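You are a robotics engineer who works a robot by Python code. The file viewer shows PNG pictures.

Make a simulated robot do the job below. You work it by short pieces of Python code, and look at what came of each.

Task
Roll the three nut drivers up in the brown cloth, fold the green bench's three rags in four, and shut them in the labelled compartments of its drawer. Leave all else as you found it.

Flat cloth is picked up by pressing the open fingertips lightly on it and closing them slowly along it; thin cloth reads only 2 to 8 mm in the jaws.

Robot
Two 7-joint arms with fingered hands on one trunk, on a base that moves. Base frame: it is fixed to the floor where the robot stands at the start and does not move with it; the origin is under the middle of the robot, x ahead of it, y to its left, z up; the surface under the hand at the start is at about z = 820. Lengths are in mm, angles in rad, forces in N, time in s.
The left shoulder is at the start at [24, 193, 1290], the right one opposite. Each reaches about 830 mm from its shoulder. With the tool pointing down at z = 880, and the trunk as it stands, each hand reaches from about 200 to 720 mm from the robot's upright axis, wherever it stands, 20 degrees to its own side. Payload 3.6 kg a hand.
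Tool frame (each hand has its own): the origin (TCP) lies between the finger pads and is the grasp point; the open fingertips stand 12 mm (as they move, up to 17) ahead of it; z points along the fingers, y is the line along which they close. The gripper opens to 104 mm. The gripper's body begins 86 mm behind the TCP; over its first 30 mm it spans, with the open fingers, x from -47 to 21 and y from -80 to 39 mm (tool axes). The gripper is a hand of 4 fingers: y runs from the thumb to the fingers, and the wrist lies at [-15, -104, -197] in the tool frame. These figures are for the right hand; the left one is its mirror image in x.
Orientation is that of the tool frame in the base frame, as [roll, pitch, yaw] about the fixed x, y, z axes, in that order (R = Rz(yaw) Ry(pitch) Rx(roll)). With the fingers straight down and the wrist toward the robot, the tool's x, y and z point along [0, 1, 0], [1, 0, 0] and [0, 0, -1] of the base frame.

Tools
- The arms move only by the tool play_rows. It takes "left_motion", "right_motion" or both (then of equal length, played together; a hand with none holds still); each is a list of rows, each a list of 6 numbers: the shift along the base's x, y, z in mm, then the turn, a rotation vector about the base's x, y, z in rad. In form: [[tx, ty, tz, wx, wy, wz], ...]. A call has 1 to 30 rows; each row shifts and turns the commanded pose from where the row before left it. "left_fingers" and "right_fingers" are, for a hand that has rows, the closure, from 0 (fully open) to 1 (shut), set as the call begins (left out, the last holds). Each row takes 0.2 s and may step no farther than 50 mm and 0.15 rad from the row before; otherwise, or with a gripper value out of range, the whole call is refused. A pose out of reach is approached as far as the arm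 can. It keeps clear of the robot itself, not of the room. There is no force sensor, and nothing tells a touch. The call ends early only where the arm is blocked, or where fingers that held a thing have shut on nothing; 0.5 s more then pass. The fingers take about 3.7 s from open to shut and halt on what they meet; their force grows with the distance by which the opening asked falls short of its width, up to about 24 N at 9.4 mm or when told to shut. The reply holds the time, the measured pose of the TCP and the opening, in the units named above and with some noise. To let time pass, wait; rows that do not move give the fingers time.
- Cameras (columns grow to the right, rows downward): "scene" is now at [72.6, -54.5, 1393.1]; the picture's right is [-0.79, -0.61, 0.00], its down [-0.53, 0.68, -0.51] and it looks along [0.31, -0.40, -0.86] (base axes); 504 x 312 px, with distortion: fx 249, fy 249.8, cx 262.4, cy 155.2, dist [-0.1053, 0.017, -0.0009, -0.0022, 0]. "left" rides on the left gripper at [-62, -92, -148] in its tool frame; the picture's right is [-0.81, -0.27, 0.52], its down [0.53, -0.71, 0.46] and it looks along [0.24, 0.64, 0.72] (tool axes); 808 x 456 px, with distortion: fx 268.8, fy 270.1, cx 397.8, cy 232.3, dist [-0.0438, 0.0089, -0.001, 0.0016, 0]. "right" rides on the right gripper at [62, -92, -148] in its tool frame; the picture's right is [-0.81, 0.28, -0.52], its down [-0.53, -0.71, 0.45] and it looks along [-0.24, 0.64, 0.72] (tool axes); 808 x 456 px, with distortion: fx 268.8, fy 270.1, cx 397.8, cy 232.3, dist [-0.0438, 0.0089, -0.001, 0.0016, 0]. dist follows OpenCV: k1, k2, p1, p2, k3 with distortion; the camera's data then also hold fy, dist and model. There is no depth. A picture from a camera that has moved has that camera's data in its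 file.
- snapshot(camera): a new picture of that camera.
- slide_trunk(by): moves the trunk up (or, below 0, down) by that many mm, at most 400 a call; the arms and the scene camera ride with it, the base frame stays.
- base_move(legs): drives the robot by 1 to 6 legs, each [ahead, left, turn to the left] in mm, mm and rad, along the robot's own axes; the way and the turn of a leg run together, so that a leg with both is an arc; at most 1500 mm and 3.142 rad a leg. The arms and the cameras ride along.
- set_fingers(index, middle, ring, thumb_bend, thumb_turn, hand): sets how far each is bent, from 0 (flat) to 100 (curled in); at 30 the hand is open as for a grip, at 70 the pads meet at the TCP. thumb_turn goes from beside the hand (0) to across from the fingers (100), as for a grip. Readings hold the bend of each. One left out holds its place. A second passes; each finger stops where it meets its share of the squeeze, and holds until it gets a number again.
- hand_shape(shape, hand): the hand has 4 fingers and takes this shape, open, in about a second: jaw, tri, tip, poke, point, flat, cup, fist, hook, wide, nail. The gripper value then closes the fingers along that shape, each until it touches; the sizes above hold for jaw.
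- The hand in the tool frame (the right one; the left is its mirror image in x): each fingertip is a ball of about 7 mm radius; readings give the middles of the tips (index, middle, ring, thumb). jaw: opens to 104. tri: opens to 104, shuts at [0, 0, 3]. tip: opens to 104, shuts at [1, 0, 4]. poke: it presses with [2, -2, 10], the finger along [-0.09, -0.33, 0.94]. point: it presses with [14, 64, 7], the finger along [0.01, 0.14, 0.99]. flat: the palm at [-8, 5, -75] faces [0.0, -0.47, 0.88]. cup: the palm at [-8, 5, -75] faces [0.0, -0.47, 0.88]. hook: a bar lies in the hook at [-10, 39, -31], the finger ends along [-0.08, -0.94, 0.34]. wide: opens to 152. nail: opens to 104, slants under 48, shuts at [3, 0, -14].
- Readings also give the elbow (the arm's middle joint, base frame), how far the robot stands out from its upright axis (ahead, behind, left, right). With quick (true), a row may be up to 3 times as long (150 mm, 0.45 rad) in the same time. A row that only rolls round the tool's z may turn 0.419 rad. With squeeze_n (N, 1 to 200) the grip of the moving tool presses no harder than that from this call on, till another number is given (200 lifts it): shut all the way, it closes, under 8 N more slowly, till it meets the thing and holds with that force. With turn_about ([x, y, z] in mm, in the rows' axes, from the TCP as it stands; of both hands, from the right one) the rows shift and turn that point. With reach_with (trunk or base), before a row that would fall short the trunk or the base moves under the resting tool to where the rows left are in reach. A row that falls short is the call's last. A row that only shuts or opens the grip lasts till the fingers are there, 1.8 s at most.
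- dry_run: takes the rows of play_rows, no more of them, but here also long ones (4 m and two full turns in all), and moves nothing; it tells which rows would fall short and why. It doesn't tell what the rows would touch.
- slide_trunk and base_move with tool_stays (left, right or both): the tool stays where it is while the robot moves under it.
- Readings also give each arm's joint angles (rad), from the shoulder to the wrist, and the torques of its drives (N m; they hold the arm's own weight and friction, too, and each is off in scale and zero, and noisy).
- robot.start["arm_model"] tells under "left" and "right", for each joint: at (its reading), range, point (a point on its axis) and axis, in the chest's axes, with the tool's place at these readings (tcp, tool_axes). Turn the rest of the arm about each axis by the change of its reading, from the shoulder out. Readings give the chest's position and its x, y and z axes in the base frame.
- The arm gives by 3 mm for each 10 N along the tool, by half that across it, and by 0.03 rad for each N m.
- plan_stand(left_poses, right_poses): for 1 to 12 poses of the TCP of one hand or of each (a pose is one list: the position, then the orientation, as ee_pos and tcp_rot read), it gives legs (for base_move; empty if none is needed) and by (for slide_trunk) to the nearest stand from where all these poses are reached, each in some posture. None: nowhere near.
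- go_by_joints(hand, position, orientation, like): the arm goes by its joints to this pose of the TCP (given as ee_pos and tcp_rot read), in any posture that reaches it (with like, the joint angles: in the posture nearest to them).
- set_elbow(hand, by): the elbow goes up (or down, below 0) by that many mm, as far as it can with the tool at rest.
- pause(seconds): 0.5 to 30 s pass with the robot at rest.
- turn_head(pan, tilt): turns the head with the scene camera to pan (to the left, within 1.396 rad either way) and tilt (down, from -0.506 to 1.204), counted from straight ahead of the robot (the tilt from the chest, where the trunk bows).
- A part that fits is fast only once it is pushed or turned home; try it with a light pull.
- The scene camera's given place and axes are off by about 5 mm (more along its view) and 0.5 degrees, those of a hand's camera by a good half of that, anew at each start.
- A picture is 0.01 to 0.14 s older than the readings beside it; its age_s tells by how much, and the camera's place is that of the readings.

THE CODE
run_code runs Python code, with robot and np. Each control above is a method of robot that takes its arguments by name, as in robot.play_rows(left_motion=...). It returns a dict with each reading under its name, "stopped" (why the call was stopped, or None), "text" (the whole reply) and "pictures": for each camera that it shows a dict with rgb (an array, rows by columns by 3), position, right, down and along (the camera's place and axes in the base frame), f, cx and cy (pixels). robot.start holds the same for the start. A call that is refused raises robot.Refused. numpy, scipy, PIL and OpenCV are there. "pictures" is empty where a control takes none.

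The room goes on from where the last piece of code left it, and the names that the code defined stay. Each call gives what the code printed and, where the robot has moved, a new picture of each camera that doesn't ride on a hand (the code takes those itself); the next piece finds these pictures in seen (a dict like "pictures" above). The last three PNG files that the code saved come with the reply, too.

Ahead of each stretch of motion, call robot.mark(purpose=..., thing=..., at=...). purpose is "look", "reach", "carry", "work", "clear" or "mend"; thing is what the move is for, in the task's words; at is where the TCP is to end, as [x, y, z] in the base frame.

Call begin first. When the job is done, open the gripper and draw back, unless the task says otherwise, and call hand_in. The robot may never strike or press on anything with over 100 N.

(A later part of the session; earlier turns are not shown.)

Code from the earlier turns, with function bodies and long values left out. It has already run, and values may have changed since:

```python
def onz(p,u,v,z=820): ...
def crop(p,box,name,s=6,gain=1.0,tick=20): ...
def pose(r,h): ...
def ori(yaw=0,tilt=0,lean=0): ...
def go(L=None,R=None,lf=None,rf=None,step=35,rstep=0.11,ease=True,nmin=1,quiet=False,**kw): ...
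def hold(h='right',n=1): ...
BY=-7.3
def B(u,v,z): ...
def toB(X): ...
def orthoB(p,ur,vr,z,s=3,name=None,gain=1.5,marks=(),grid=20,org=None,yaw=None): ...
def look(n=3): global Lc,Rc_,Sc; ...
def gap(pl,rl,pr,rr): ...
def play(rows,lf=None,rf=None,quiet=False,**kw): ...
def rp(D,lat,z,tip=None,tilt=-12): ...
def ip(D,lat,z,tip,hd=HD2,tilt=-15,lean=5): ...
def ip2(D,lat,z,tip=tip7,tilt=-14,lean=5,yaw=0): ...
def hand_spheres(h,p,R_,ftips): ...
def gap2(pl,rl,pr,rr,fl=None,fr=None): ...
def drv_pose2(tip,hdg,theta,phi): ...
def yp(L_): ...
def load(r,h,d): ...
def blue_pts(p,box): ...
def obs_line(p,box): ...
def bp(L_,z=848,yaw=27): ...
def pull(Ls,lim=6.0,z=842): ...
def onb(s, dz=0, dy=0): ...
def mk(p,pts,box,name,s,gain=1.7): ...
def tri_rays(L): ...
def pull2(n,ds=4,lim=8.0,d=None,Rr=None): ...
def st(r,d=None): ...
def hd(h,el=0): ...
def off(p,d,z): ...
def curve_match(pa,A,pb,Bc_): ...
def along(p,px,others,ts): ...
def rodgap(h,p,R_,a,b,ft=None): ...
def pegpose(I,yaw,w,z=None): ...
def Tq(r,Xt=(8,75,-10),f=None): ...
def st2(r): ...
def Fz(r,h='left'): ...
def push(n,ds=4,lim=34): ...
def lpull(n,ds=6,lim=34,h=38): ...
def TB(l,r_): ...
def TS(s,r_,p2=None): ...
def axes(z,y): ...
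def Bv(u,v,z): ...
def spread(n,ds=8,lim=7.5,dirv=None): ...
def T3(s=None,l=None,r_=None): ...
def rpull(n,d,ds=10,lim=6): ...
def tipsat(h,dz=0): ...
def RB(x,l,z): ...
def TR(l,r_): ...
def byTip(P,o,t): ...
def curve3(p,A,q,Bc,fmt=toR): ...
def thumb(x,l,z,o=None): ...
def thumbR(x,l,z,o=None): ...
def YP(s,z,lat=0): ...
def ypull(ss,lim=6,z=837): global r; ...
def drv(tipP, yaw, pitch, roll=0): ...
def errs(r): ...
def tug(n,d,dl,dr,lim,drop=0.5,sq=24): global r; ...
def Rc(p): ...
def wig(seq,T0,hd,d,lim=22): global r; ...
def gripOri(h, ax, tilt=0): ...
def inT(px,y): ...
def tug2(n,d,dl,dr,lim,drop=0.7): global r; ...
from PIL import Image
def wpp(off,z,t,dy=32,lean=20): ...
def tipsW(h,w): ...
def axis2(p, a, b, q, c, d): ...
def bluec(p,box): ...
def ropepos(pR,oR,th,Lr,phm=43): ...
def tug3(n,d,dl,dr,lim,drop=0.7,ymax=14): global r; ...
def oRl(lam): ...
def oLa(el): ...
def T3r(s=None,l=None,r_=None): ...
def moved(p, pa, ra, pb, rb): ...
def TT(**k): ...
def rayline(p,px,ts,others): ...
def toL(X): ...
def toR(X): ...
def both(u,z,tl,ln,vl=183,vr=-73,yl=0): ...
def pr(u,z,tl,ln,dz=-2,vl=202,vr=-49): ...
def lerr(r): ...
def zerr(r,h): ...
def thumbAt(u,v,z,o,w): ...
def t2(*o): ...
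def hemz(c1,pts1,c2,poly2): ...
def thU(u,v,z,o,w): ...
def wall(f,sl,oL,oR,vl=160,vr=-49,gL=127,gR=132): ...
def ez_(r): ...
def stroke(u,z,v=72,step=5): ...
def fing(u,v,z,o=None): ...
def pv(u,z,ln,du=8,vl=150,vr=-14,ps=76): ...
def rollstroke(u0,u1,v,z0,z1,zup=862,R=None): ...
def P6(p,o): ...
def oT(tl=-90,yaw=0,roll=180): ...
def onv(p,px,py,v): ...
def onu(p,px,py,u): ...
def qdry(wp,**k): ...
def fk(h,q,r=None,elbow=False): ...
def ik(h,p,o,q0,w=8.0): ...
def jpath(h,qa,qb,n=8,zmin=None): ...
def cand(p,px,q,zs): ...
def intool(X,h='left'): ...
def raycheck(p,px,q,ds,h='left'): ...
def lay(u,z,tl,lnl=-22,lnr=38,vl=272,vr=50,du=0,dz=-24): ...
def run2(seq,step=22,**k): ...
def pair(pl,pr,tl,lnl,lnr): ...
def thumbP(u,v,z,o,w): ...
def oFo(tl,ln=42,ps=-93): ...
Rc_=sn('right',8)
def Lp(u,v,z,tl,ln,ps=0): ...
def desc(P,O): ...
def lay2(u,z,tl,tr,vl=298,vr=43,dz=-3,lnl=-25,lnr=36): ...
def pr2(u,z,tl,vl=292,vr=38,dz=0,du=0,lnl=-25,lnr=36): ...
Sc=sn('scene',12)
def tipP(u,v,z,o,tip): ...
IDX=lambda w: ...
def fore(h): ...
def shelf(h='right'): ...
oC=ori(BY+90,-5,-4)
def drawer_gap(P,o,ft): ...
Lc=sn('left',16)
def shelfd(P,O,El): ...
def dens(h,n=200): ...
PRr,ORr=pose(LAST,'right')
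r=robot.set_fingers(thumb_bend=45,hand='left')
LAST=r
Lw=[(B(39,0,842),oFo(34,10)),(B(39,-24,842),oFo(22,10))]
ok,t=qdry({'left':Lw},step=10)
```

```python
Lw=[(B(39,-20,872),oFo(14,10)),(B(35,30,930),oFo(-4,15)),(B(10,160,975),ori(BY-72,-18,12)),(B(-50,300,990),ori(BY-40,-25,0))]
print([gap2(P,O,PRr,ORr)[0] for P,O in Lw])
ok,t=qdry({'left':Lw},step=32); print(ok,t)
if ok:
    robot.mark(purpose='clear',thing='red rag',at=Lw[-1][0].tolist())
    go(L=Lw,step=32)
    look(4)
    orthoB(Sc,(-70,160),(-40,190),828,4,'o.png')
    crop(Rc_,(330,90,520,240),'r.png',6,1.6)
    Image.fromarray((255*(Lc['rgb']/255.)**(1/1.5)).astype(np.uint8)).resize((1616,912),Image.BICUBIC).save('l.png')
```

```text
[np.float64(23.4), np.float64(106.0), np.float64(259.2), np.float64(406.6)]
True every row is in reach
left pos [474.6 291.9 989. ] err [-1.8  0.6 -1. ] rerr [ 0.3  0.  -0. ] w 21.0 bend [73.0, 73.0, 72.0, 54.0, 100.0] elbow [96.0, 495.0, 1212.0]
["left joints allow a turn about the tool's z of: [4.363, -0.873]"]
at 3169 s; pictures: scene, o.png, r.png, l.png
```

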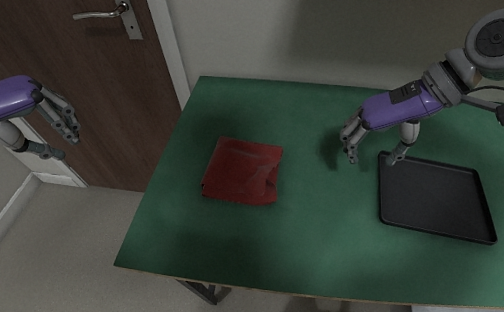

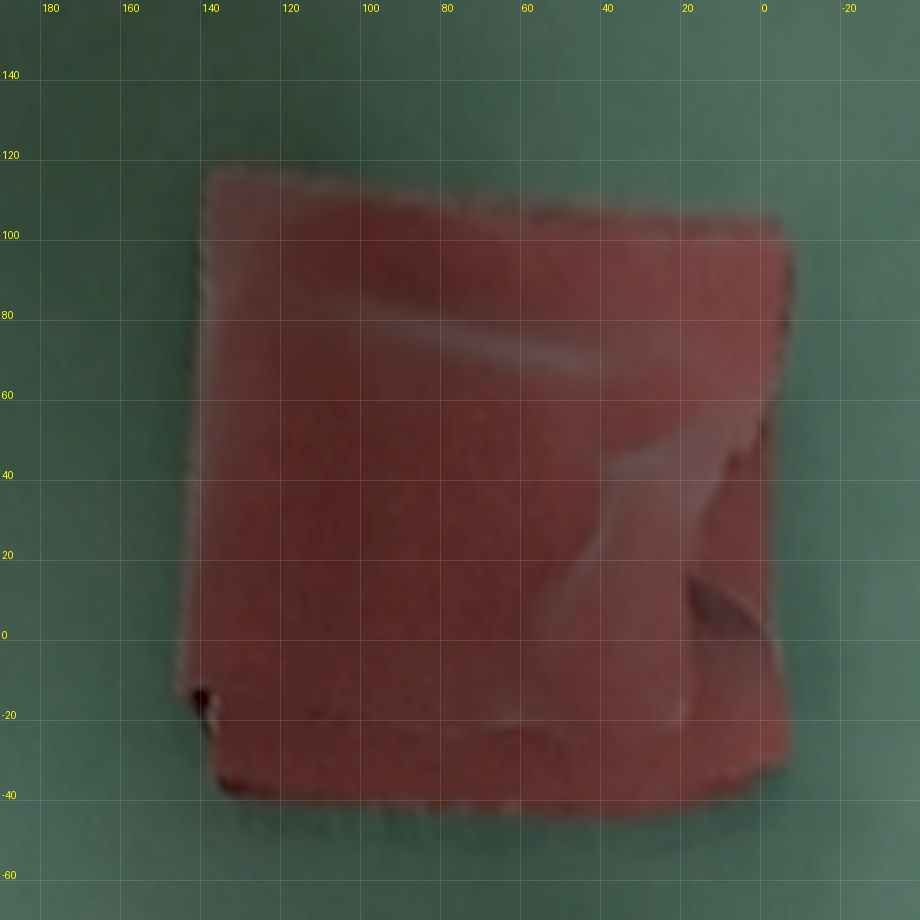

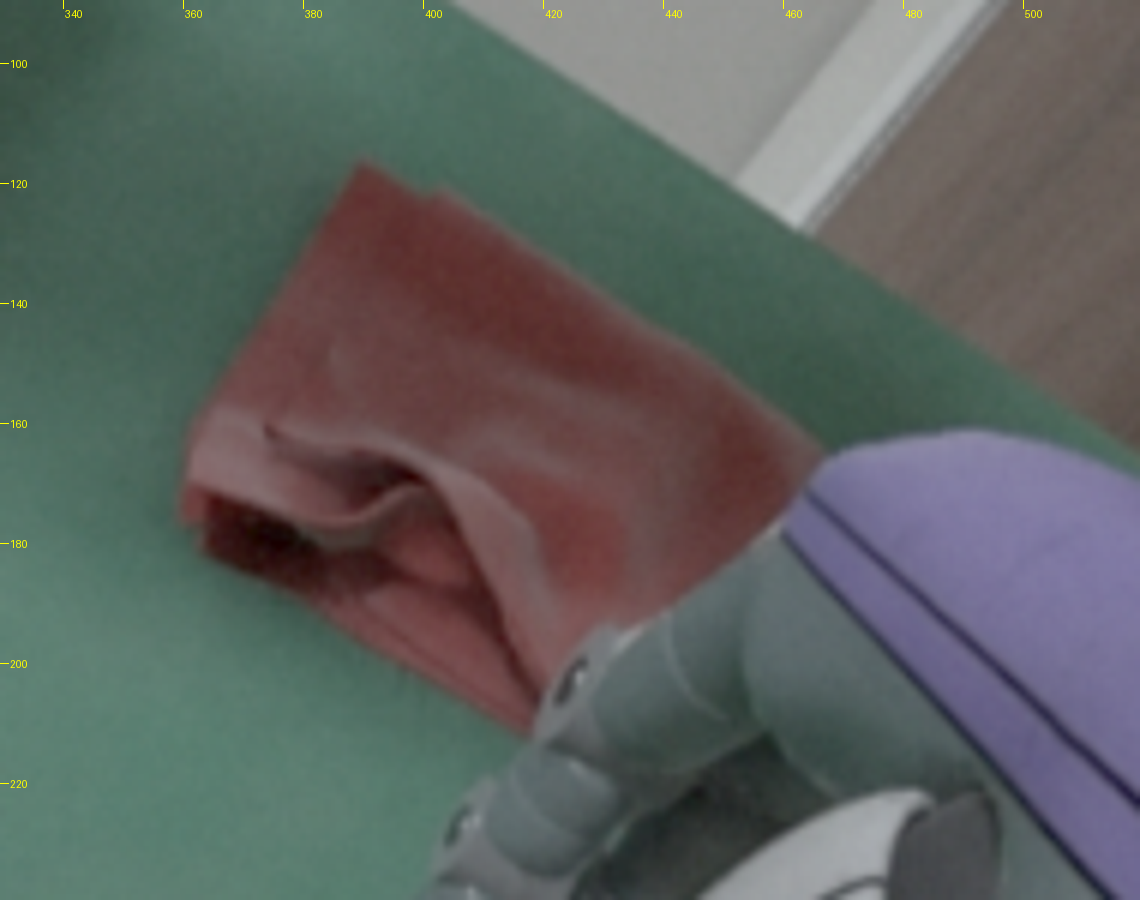

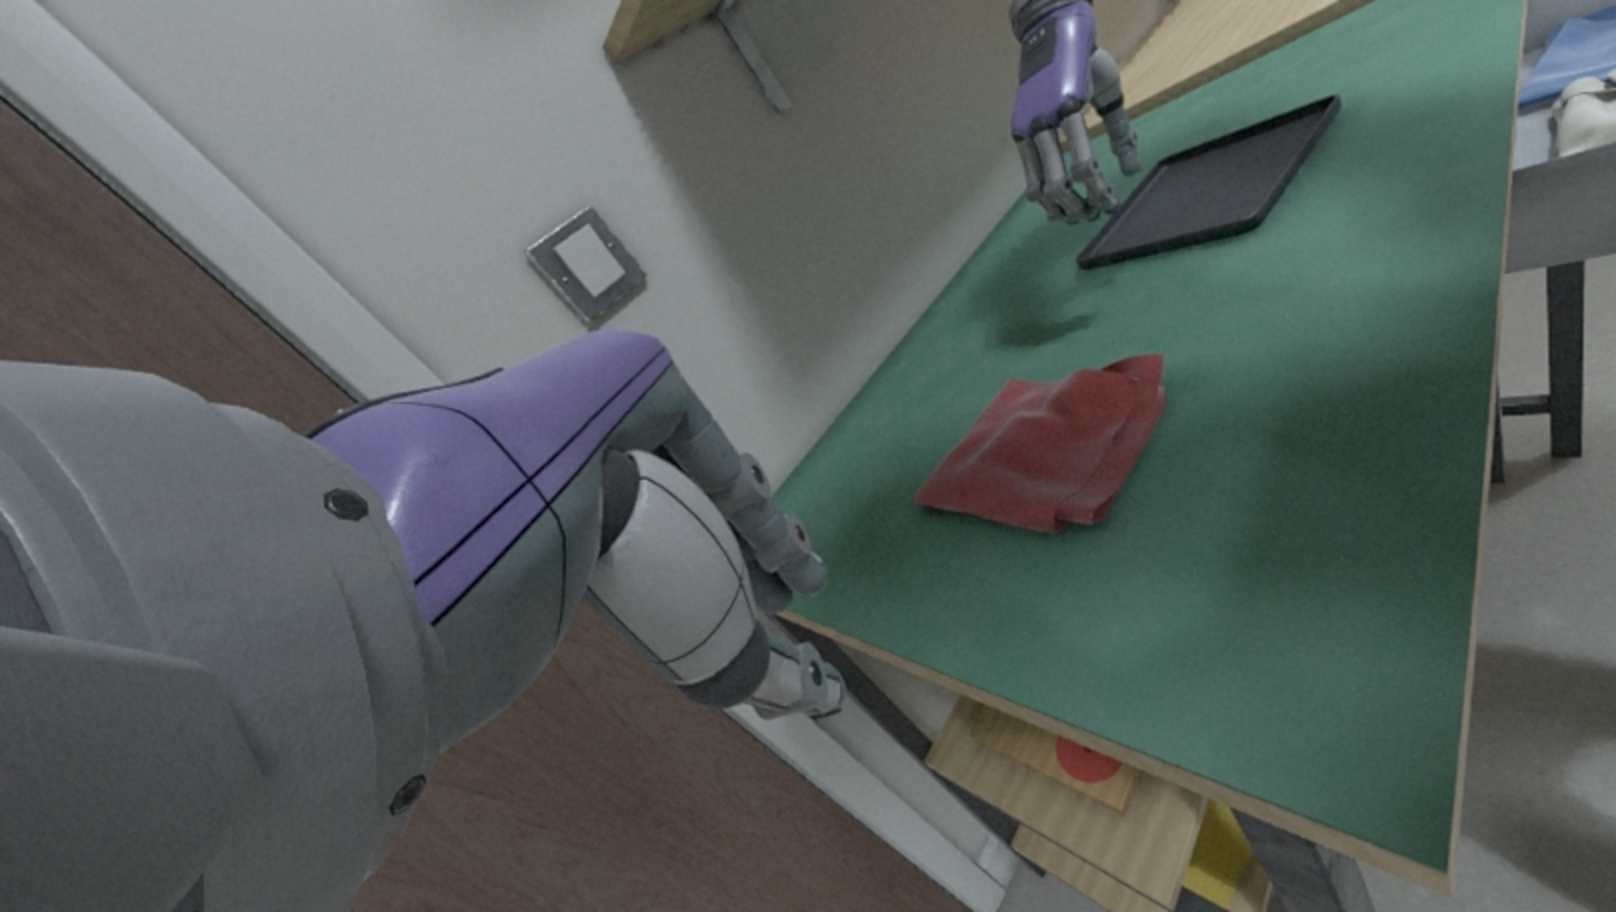

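```python
oR2=ori(BY+87,3,4)
Rw=[(B(30,0,915),oR2),(B(37,118,890),oR2),(B(38,132,850),oR2)]
ok,t=qdry({'right':Rw+[(B(38,132,832.5),oR2)]},step=30); print(ok,t)
print([gap2(*pose(LAST,'left'),P,O)[0] for P,O in Rw])
q=np.array(LAST['right_joint angles'])
for P,O in Rw:
    q,e=ik('right',P,O,q); _,_,El=fk('right',q,elbow=True); print(round(e,1),shelfd(P,O,El))
if ok:
    robot.mark(purpose='reach',thing='red rag',at=B(38,132,832.5).tolist())
    go(R=Rw,step=30)
    look(4)
    p,o=pose(LAST,'right'); print([toB(p+o.apply(f)).round().tolist() for f in LAST['right_fingertips']],shelf('right').min())
    crop(Rc_,(220,150,520,440),'r.png',4,1.6)
    crop(Lc,(420,120,640,290),'l.png',5,1.6)
```

```text
True every row is in reach
[np.float64(256.2), np.float64(155.2), np.float64(154.4)]
0.2 95
0.2 91
0.0 102
right pos [542.1 113.8 848.8] err [-0.3  0.3 -1.2] rerr [-0.4  0.2  0.3] w 43.7 bend [53.0, 53.0, 53.0, 55.0, 100.0] elbow [439.0, -211.0, 1185.0]
["right joints allow a turn about the tool's z of: [0.349, -1.222]"]
[[32.0, 161.0, 844.0], [50.0, 161.0, 842.0], [67.0, 160.0, 845.0], [36.0, 102.0, 848.0]] 119.0
at 3172 s; pictures: scene, r.png, l.png
```

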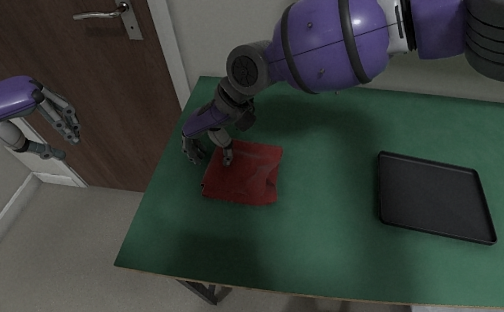

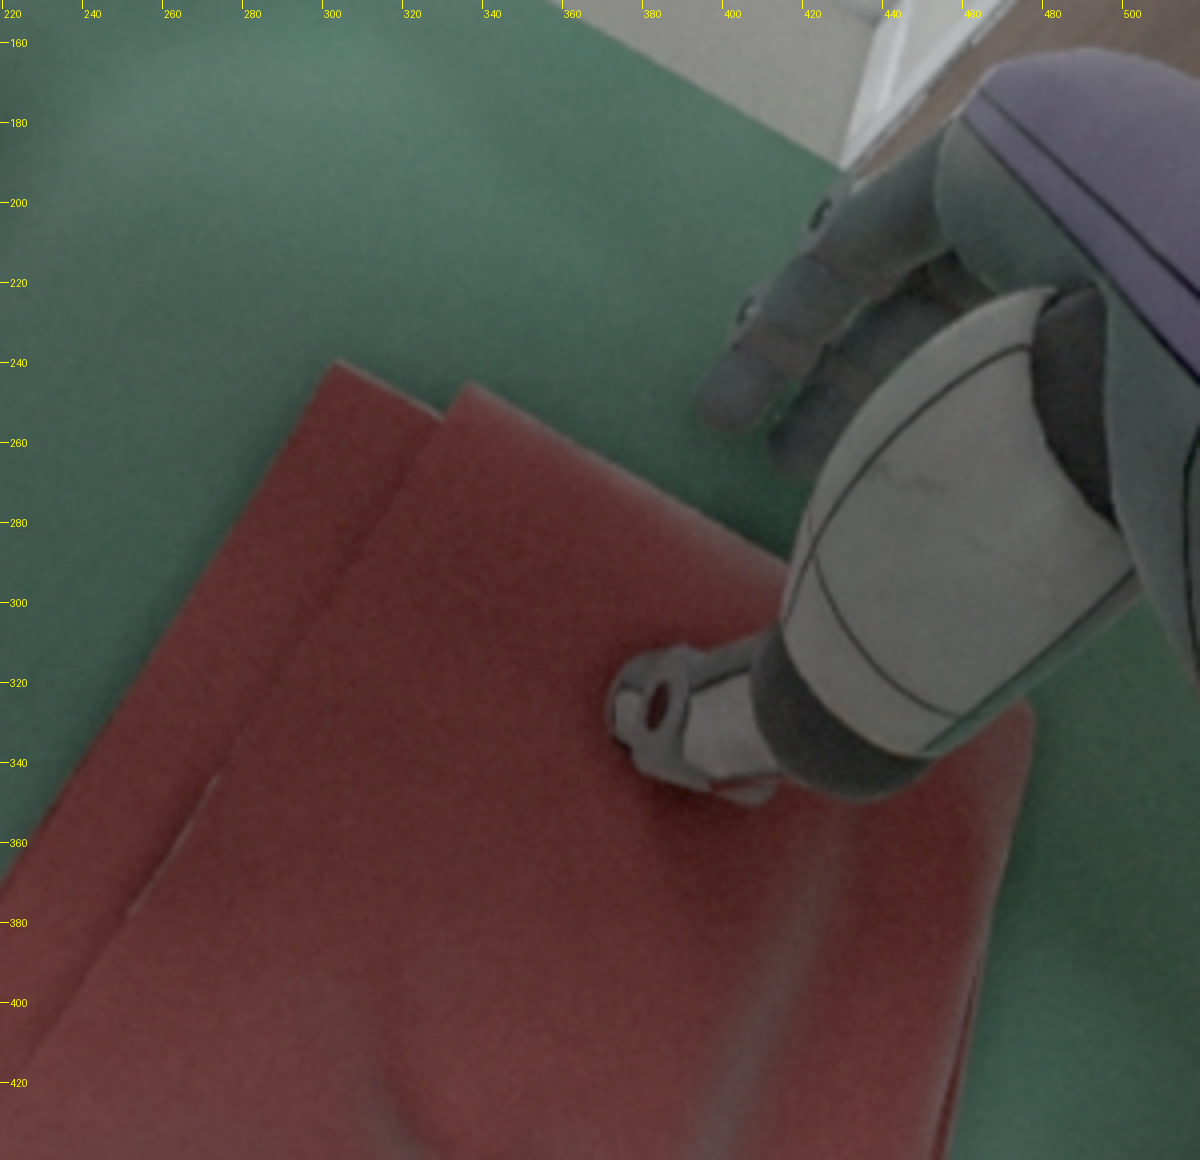

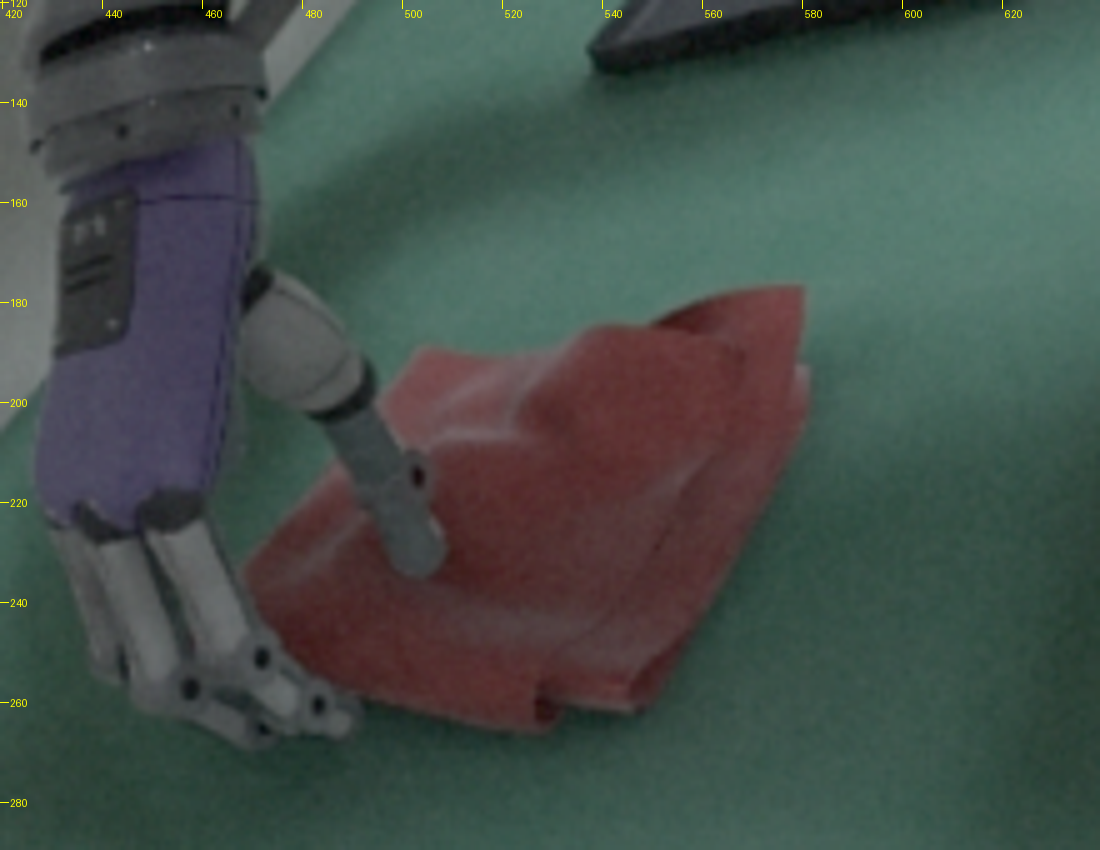

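```python
go(R=[(B(38,132,833),oR2)],step=8)
go(R=[(B(37,113,833),oR2)],rf=1,nmin=9,ease=False,squeeze_n=18)
play(hold('right',3))
look(4)
p,o=pose(LAST,'right'); print([toB(p+o.apply(f)).round().tolist() for f in LAST['right_fingertips']])
crop(Rc_,(220,150,520,440),'r.png',4,1.6)
crop(Lc,(420,120,640,290),'l.png',5,1.6)
```

```text
right pos [542.8 114.5 834.8] err [0.4 1.  1.8] rerr [-0.1 -0.1  0.2] w 43.7 bend [53.0, 54.0, 53.0, 55.0, 100.0] elbow [441.0, -209.0, 1176.0]
["right joints allow a turn about the tool's z of: [0.349, -1.222]"]
right pos [539.5  98.  836.2] err [0.5 3.2 3.2] rerr [ 0.1 -0.1  0.2] w 0.0 bend [65.0, 67.0, 71.0, 70.0, 100.0] elbow [439.0, -225.0, 1181.0]
["right joints allow a turn about the tool's z of: [0.175, -1.222]"]
right pos [539.1  97.1 835.6] err [0.1 2.3 2.6] rerr [-0.   0.   0.2] w 0.0 bend [67.0, 69.0, 71.0, 70.0, 100.0] elbow [439.0, -225.0, 1181.0]
["right joints allow a turn about the tool's z of: [0.175, -1.222]"]
[[30.0, 123.0, 831.0], [48.0, 122.0, 830.0], [64.0, 114.0, 832.0], [37.0, 110.0, 833.0]]
at 3177 s; pictures: scene, r.png, l.png
```

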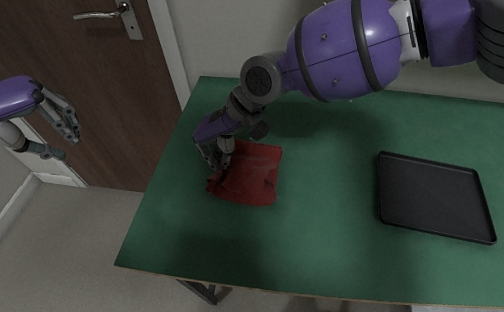

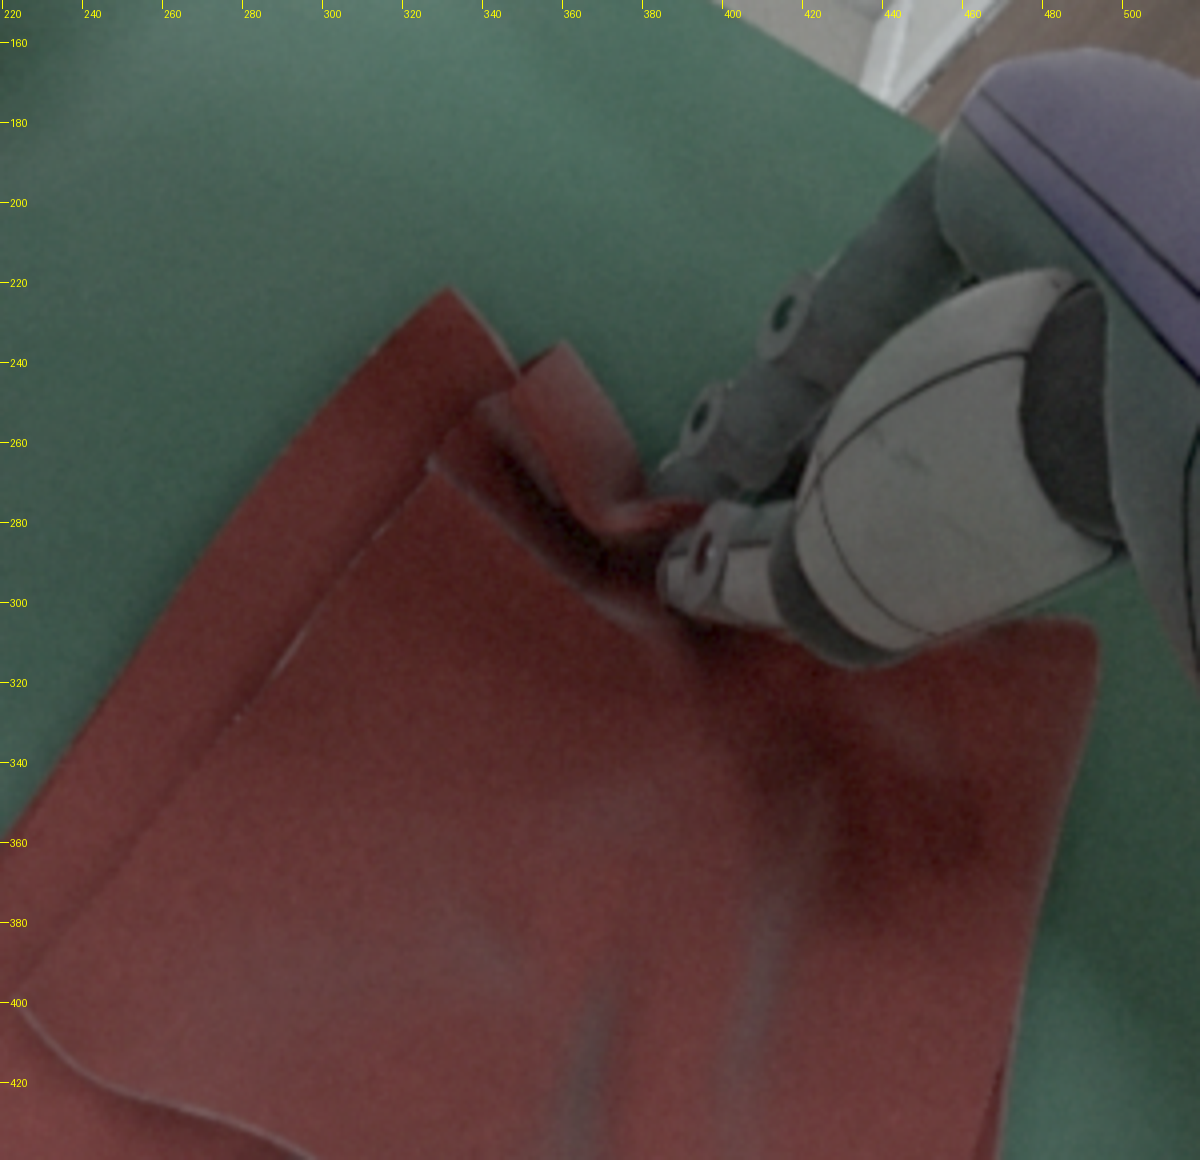

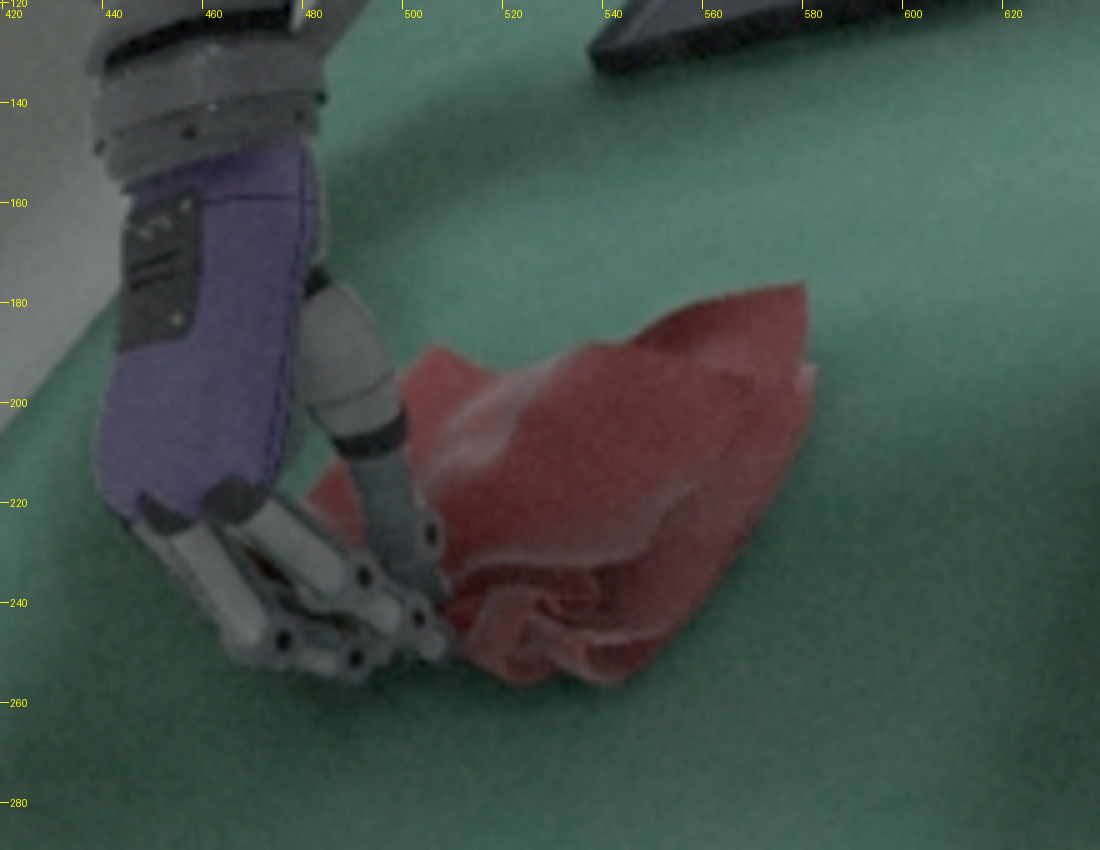

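```python
Rw=[(B(32,100,865),oR2),(B(8,60,925),ori(BY+88,0,0)),(B(-30,10,1000),oC)]
ok,t=qdry({'right':Rw},step=18); print(ok,t)
q=np.array(LAST['right_joint angles'])
for P,O in Rw:
    q,e=ik('right',P,O,q); _,_,El=fk('right',q,elbow=True); print(round(e,1),shelfd(P,O,El))
if ok:
    robot.mark(purpose='carry',thing='red rag',at=B(-255,-315,723).tolist())
    go(R=Rw,step=18)
    look(4)
    print(shelf('right').min())
    crop(Rc_,(220,150,520,440),'r.png',4,1.6)
    crop(Lc,(420,0,720,250),'l.png',4,1.6)
    crop(Sc,(170,40,350,220),'s.png',5,1.6)
```

```text
True every row is in reach
0.1 106
0.3 97
0.2 116
right pos [458.4   1.  999.1] err [-1.  -0.1 -0.9] rerr [-0.2  0.3  0. ] w 0.0 bend [67.0, 69.0, 72.0, 70.0, 100.0] elbow [337.0, -365.0, 1293.0]
["right joints allow a turn about the tool's z of: [0.0, -6.109]"]
115.0
at 3182 s; pictures: scene, r.png, l.png, s.png
```

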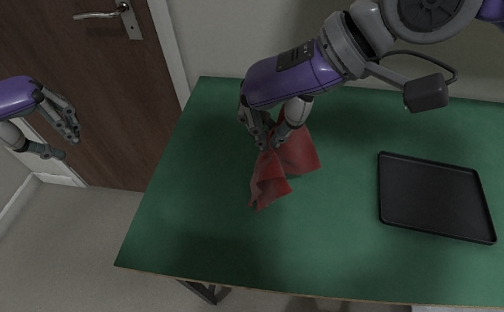

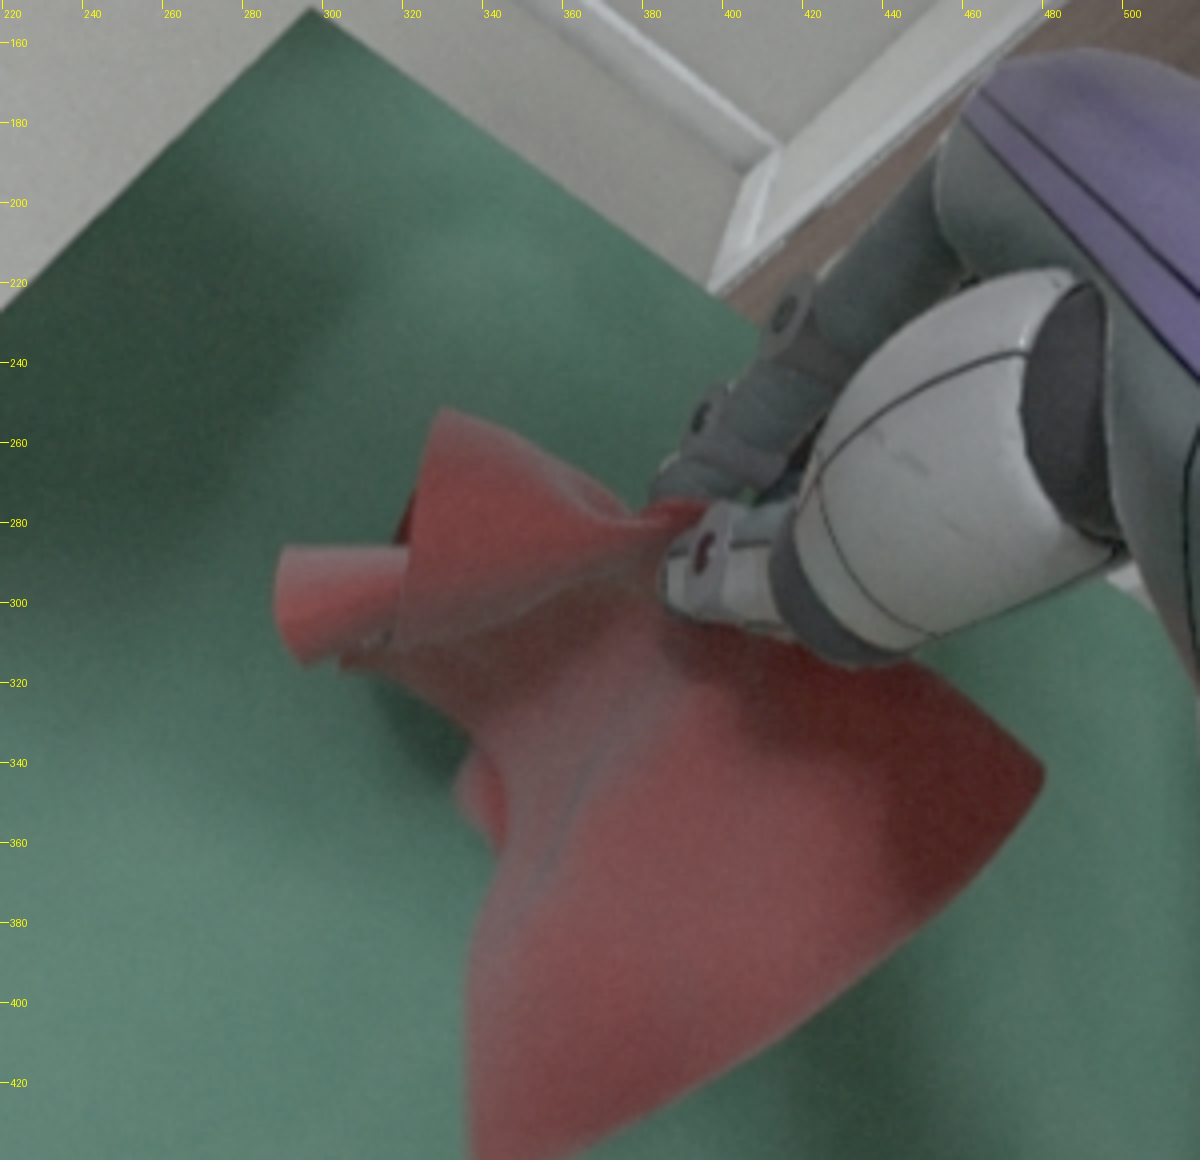

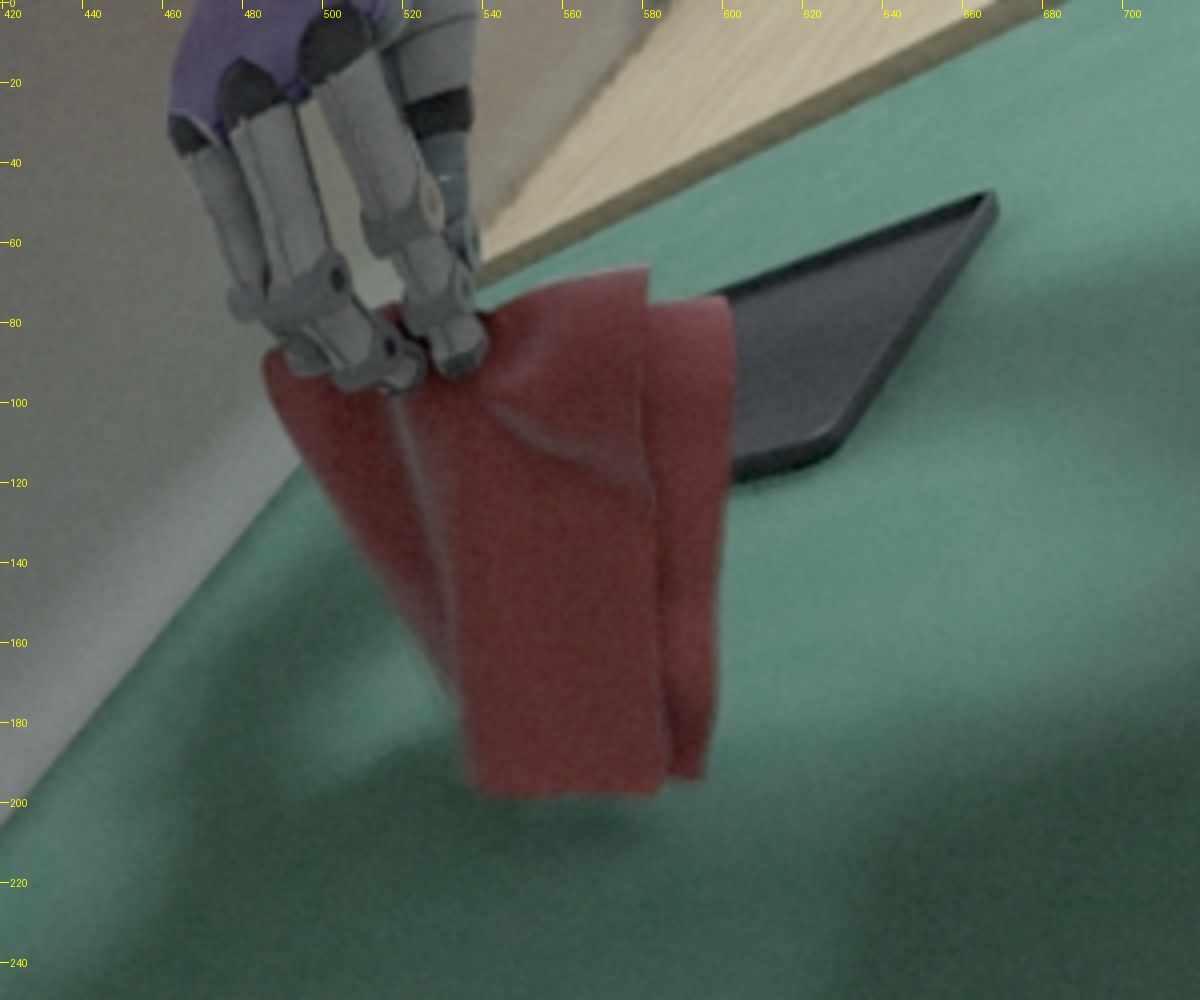

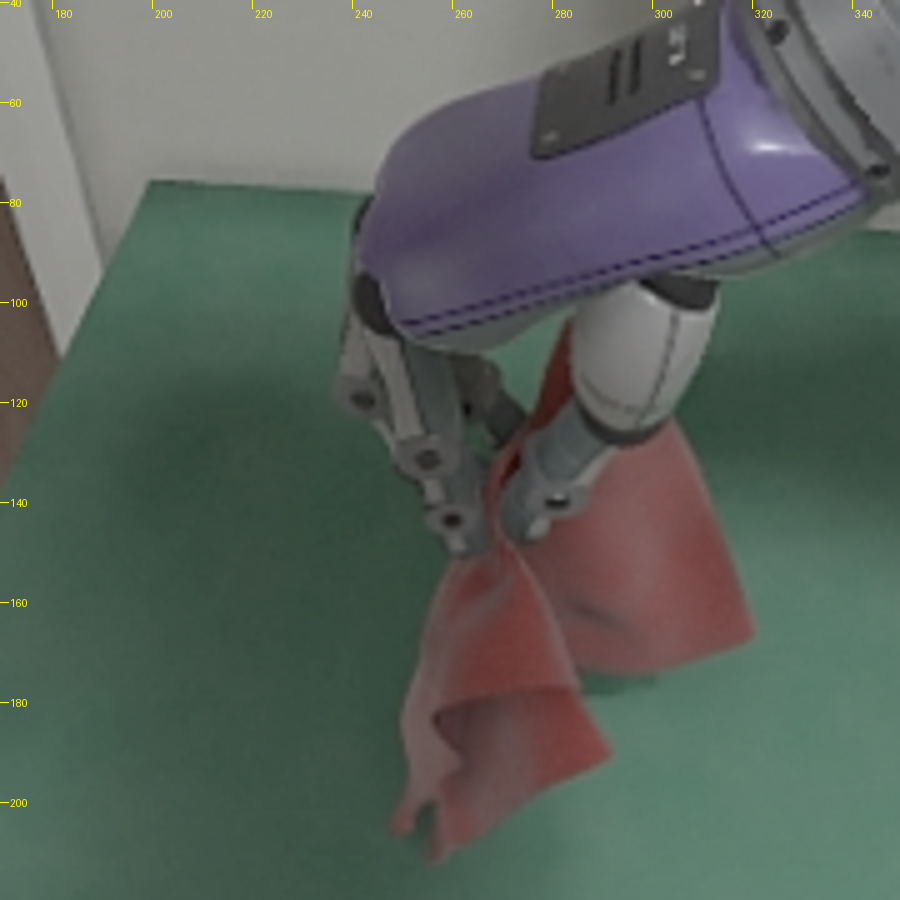

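```python
crop(Rc_,(220,200,520,456),'r.png',4,1.6)
crop(Sc,(220,90,350,220),'s.png',7,1.6)
print('far bottom'); cand(Sc,(320,167),Rc_,(850,865,880,895))
print('near bottom 1'); cand(Sc,(256,212),Lc,(850,865,880))
print('near bottom 2'); cand(Sc,(248,206),Lc,(850,865,880))
print('far top'); cand(Rc_,(480,342),Lc,(960,975,990,1005))
print('near top'); cand(Sc,(291,190),Lc,(960,975,990,1005))
print('mid bottom'); cand(Lc,(537,198),Sc,(850,865,880))
```

```text
far bottom
  z 850 [ 43. -86. 850.] [344.9 465.6]
  z 865 [ 31. -83. 865.] [342.8 459.7]
  z 880 [ 20. -80. 880.] [340.5 453.1]
  z 895 [  9. -78. 895.] [337.9 445.7]
near bottom 1
  z 850 [-68.  24. 850.] [596.7 185.1]
  z 865 [-75.  23. 865.] [600.2 173.9]
  z 880 [-82.  21. 880.] [603.8 162. ]
near bottom 2
  z 850 [-59.  40. 850.] [584.7 193.9]
  z 865 [-66.  38. 865.] [588.2 182.7]
  z 880 [-73.  36. 880.] [591.9 170.8]
far top
  z 960 [ 91.  31. 960.] [458.5 146.8]
  z 975 [ 75.  20. 975.] [465.3 131.6]
  z 990 [ 58.   9. 990.] [472.6 115.3]
  z 1005 [  41.   -2. 1005.] [480.5  97.7]
near top
  z 960 [-83. -28. 960.] [596.   79.1]
  z 975 [-92. -27. 975.] [601.1  62.9]
  z 990 [-101.  -26.  990.] [606.7  45.1]
  z 1005 [-110.  -26. 1005.] [612.9  25.6]
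mid bottom
  z 850 [  5.  38. 850.] [254.5 176.2]
  z 865 [ -9.  58. 865.] [242.5 176.6]
  z 880 [-23.  78. 880.] [229.5 177. ]
at 3182 s; pictures: r.png, s.png
```

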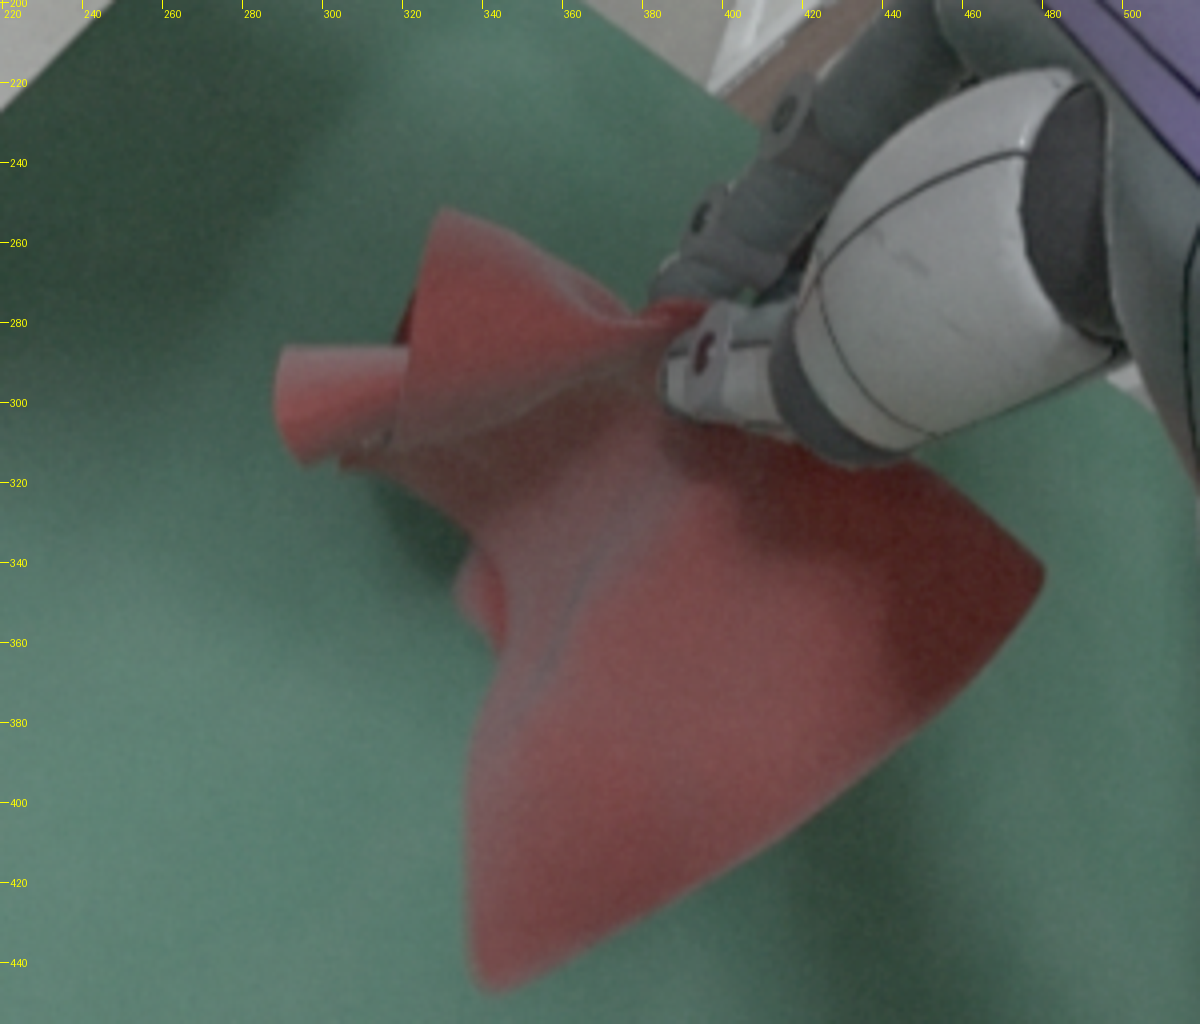

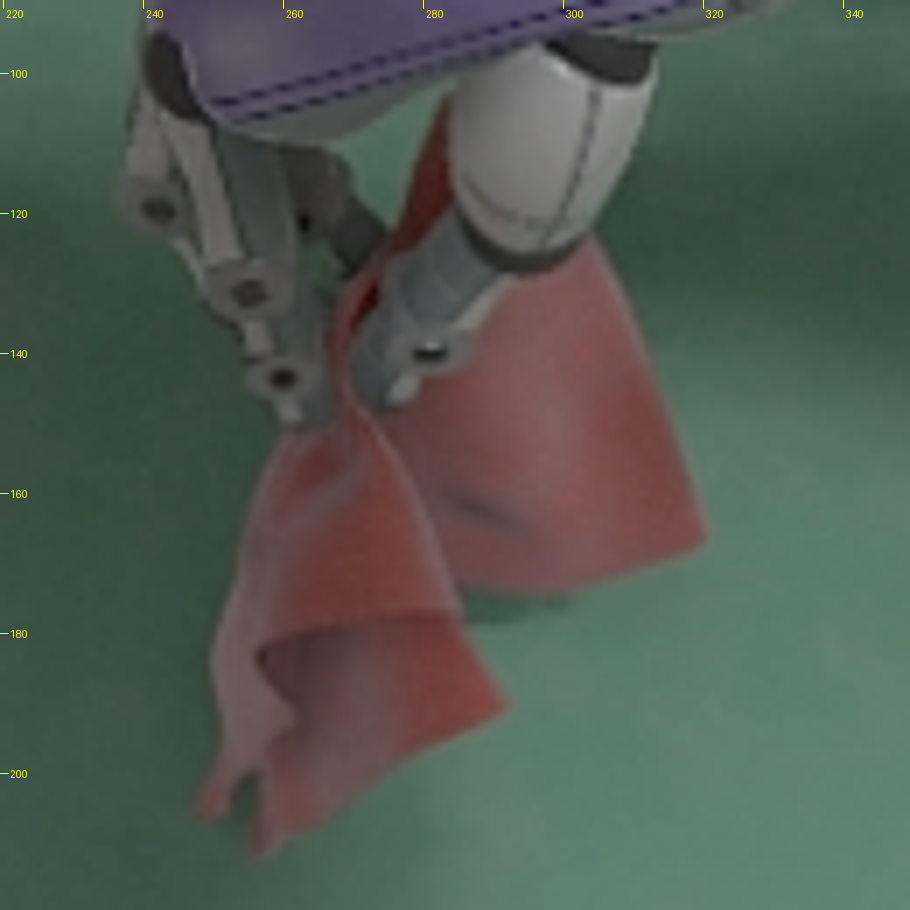

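```python
r=robot.set_fingers(ring=52,hand='right'); LAST=r; print(r['right_bend'],r['right_fingertips'],r['stopped'])
look(4)
crop(Rc_,(220,200,520,456),'r.png',4,1.6)
crop(Sc,(220,90,350,220),'s.png',7,1.6)
crop(Lc,(420,0,720,250),'l.png',4,1.6)
```

```text
[67.0, 69.0, 65.0, 70.0, 100.0] [[6.6, 5.9, 5.0], [-11.1, 7.4, 4.0], [-27.4, 14.9, -0.5], [-1.0, -5.6, 2.9]] None
at 3183 s; pictures: scene, r.png, s.png, l.png
```

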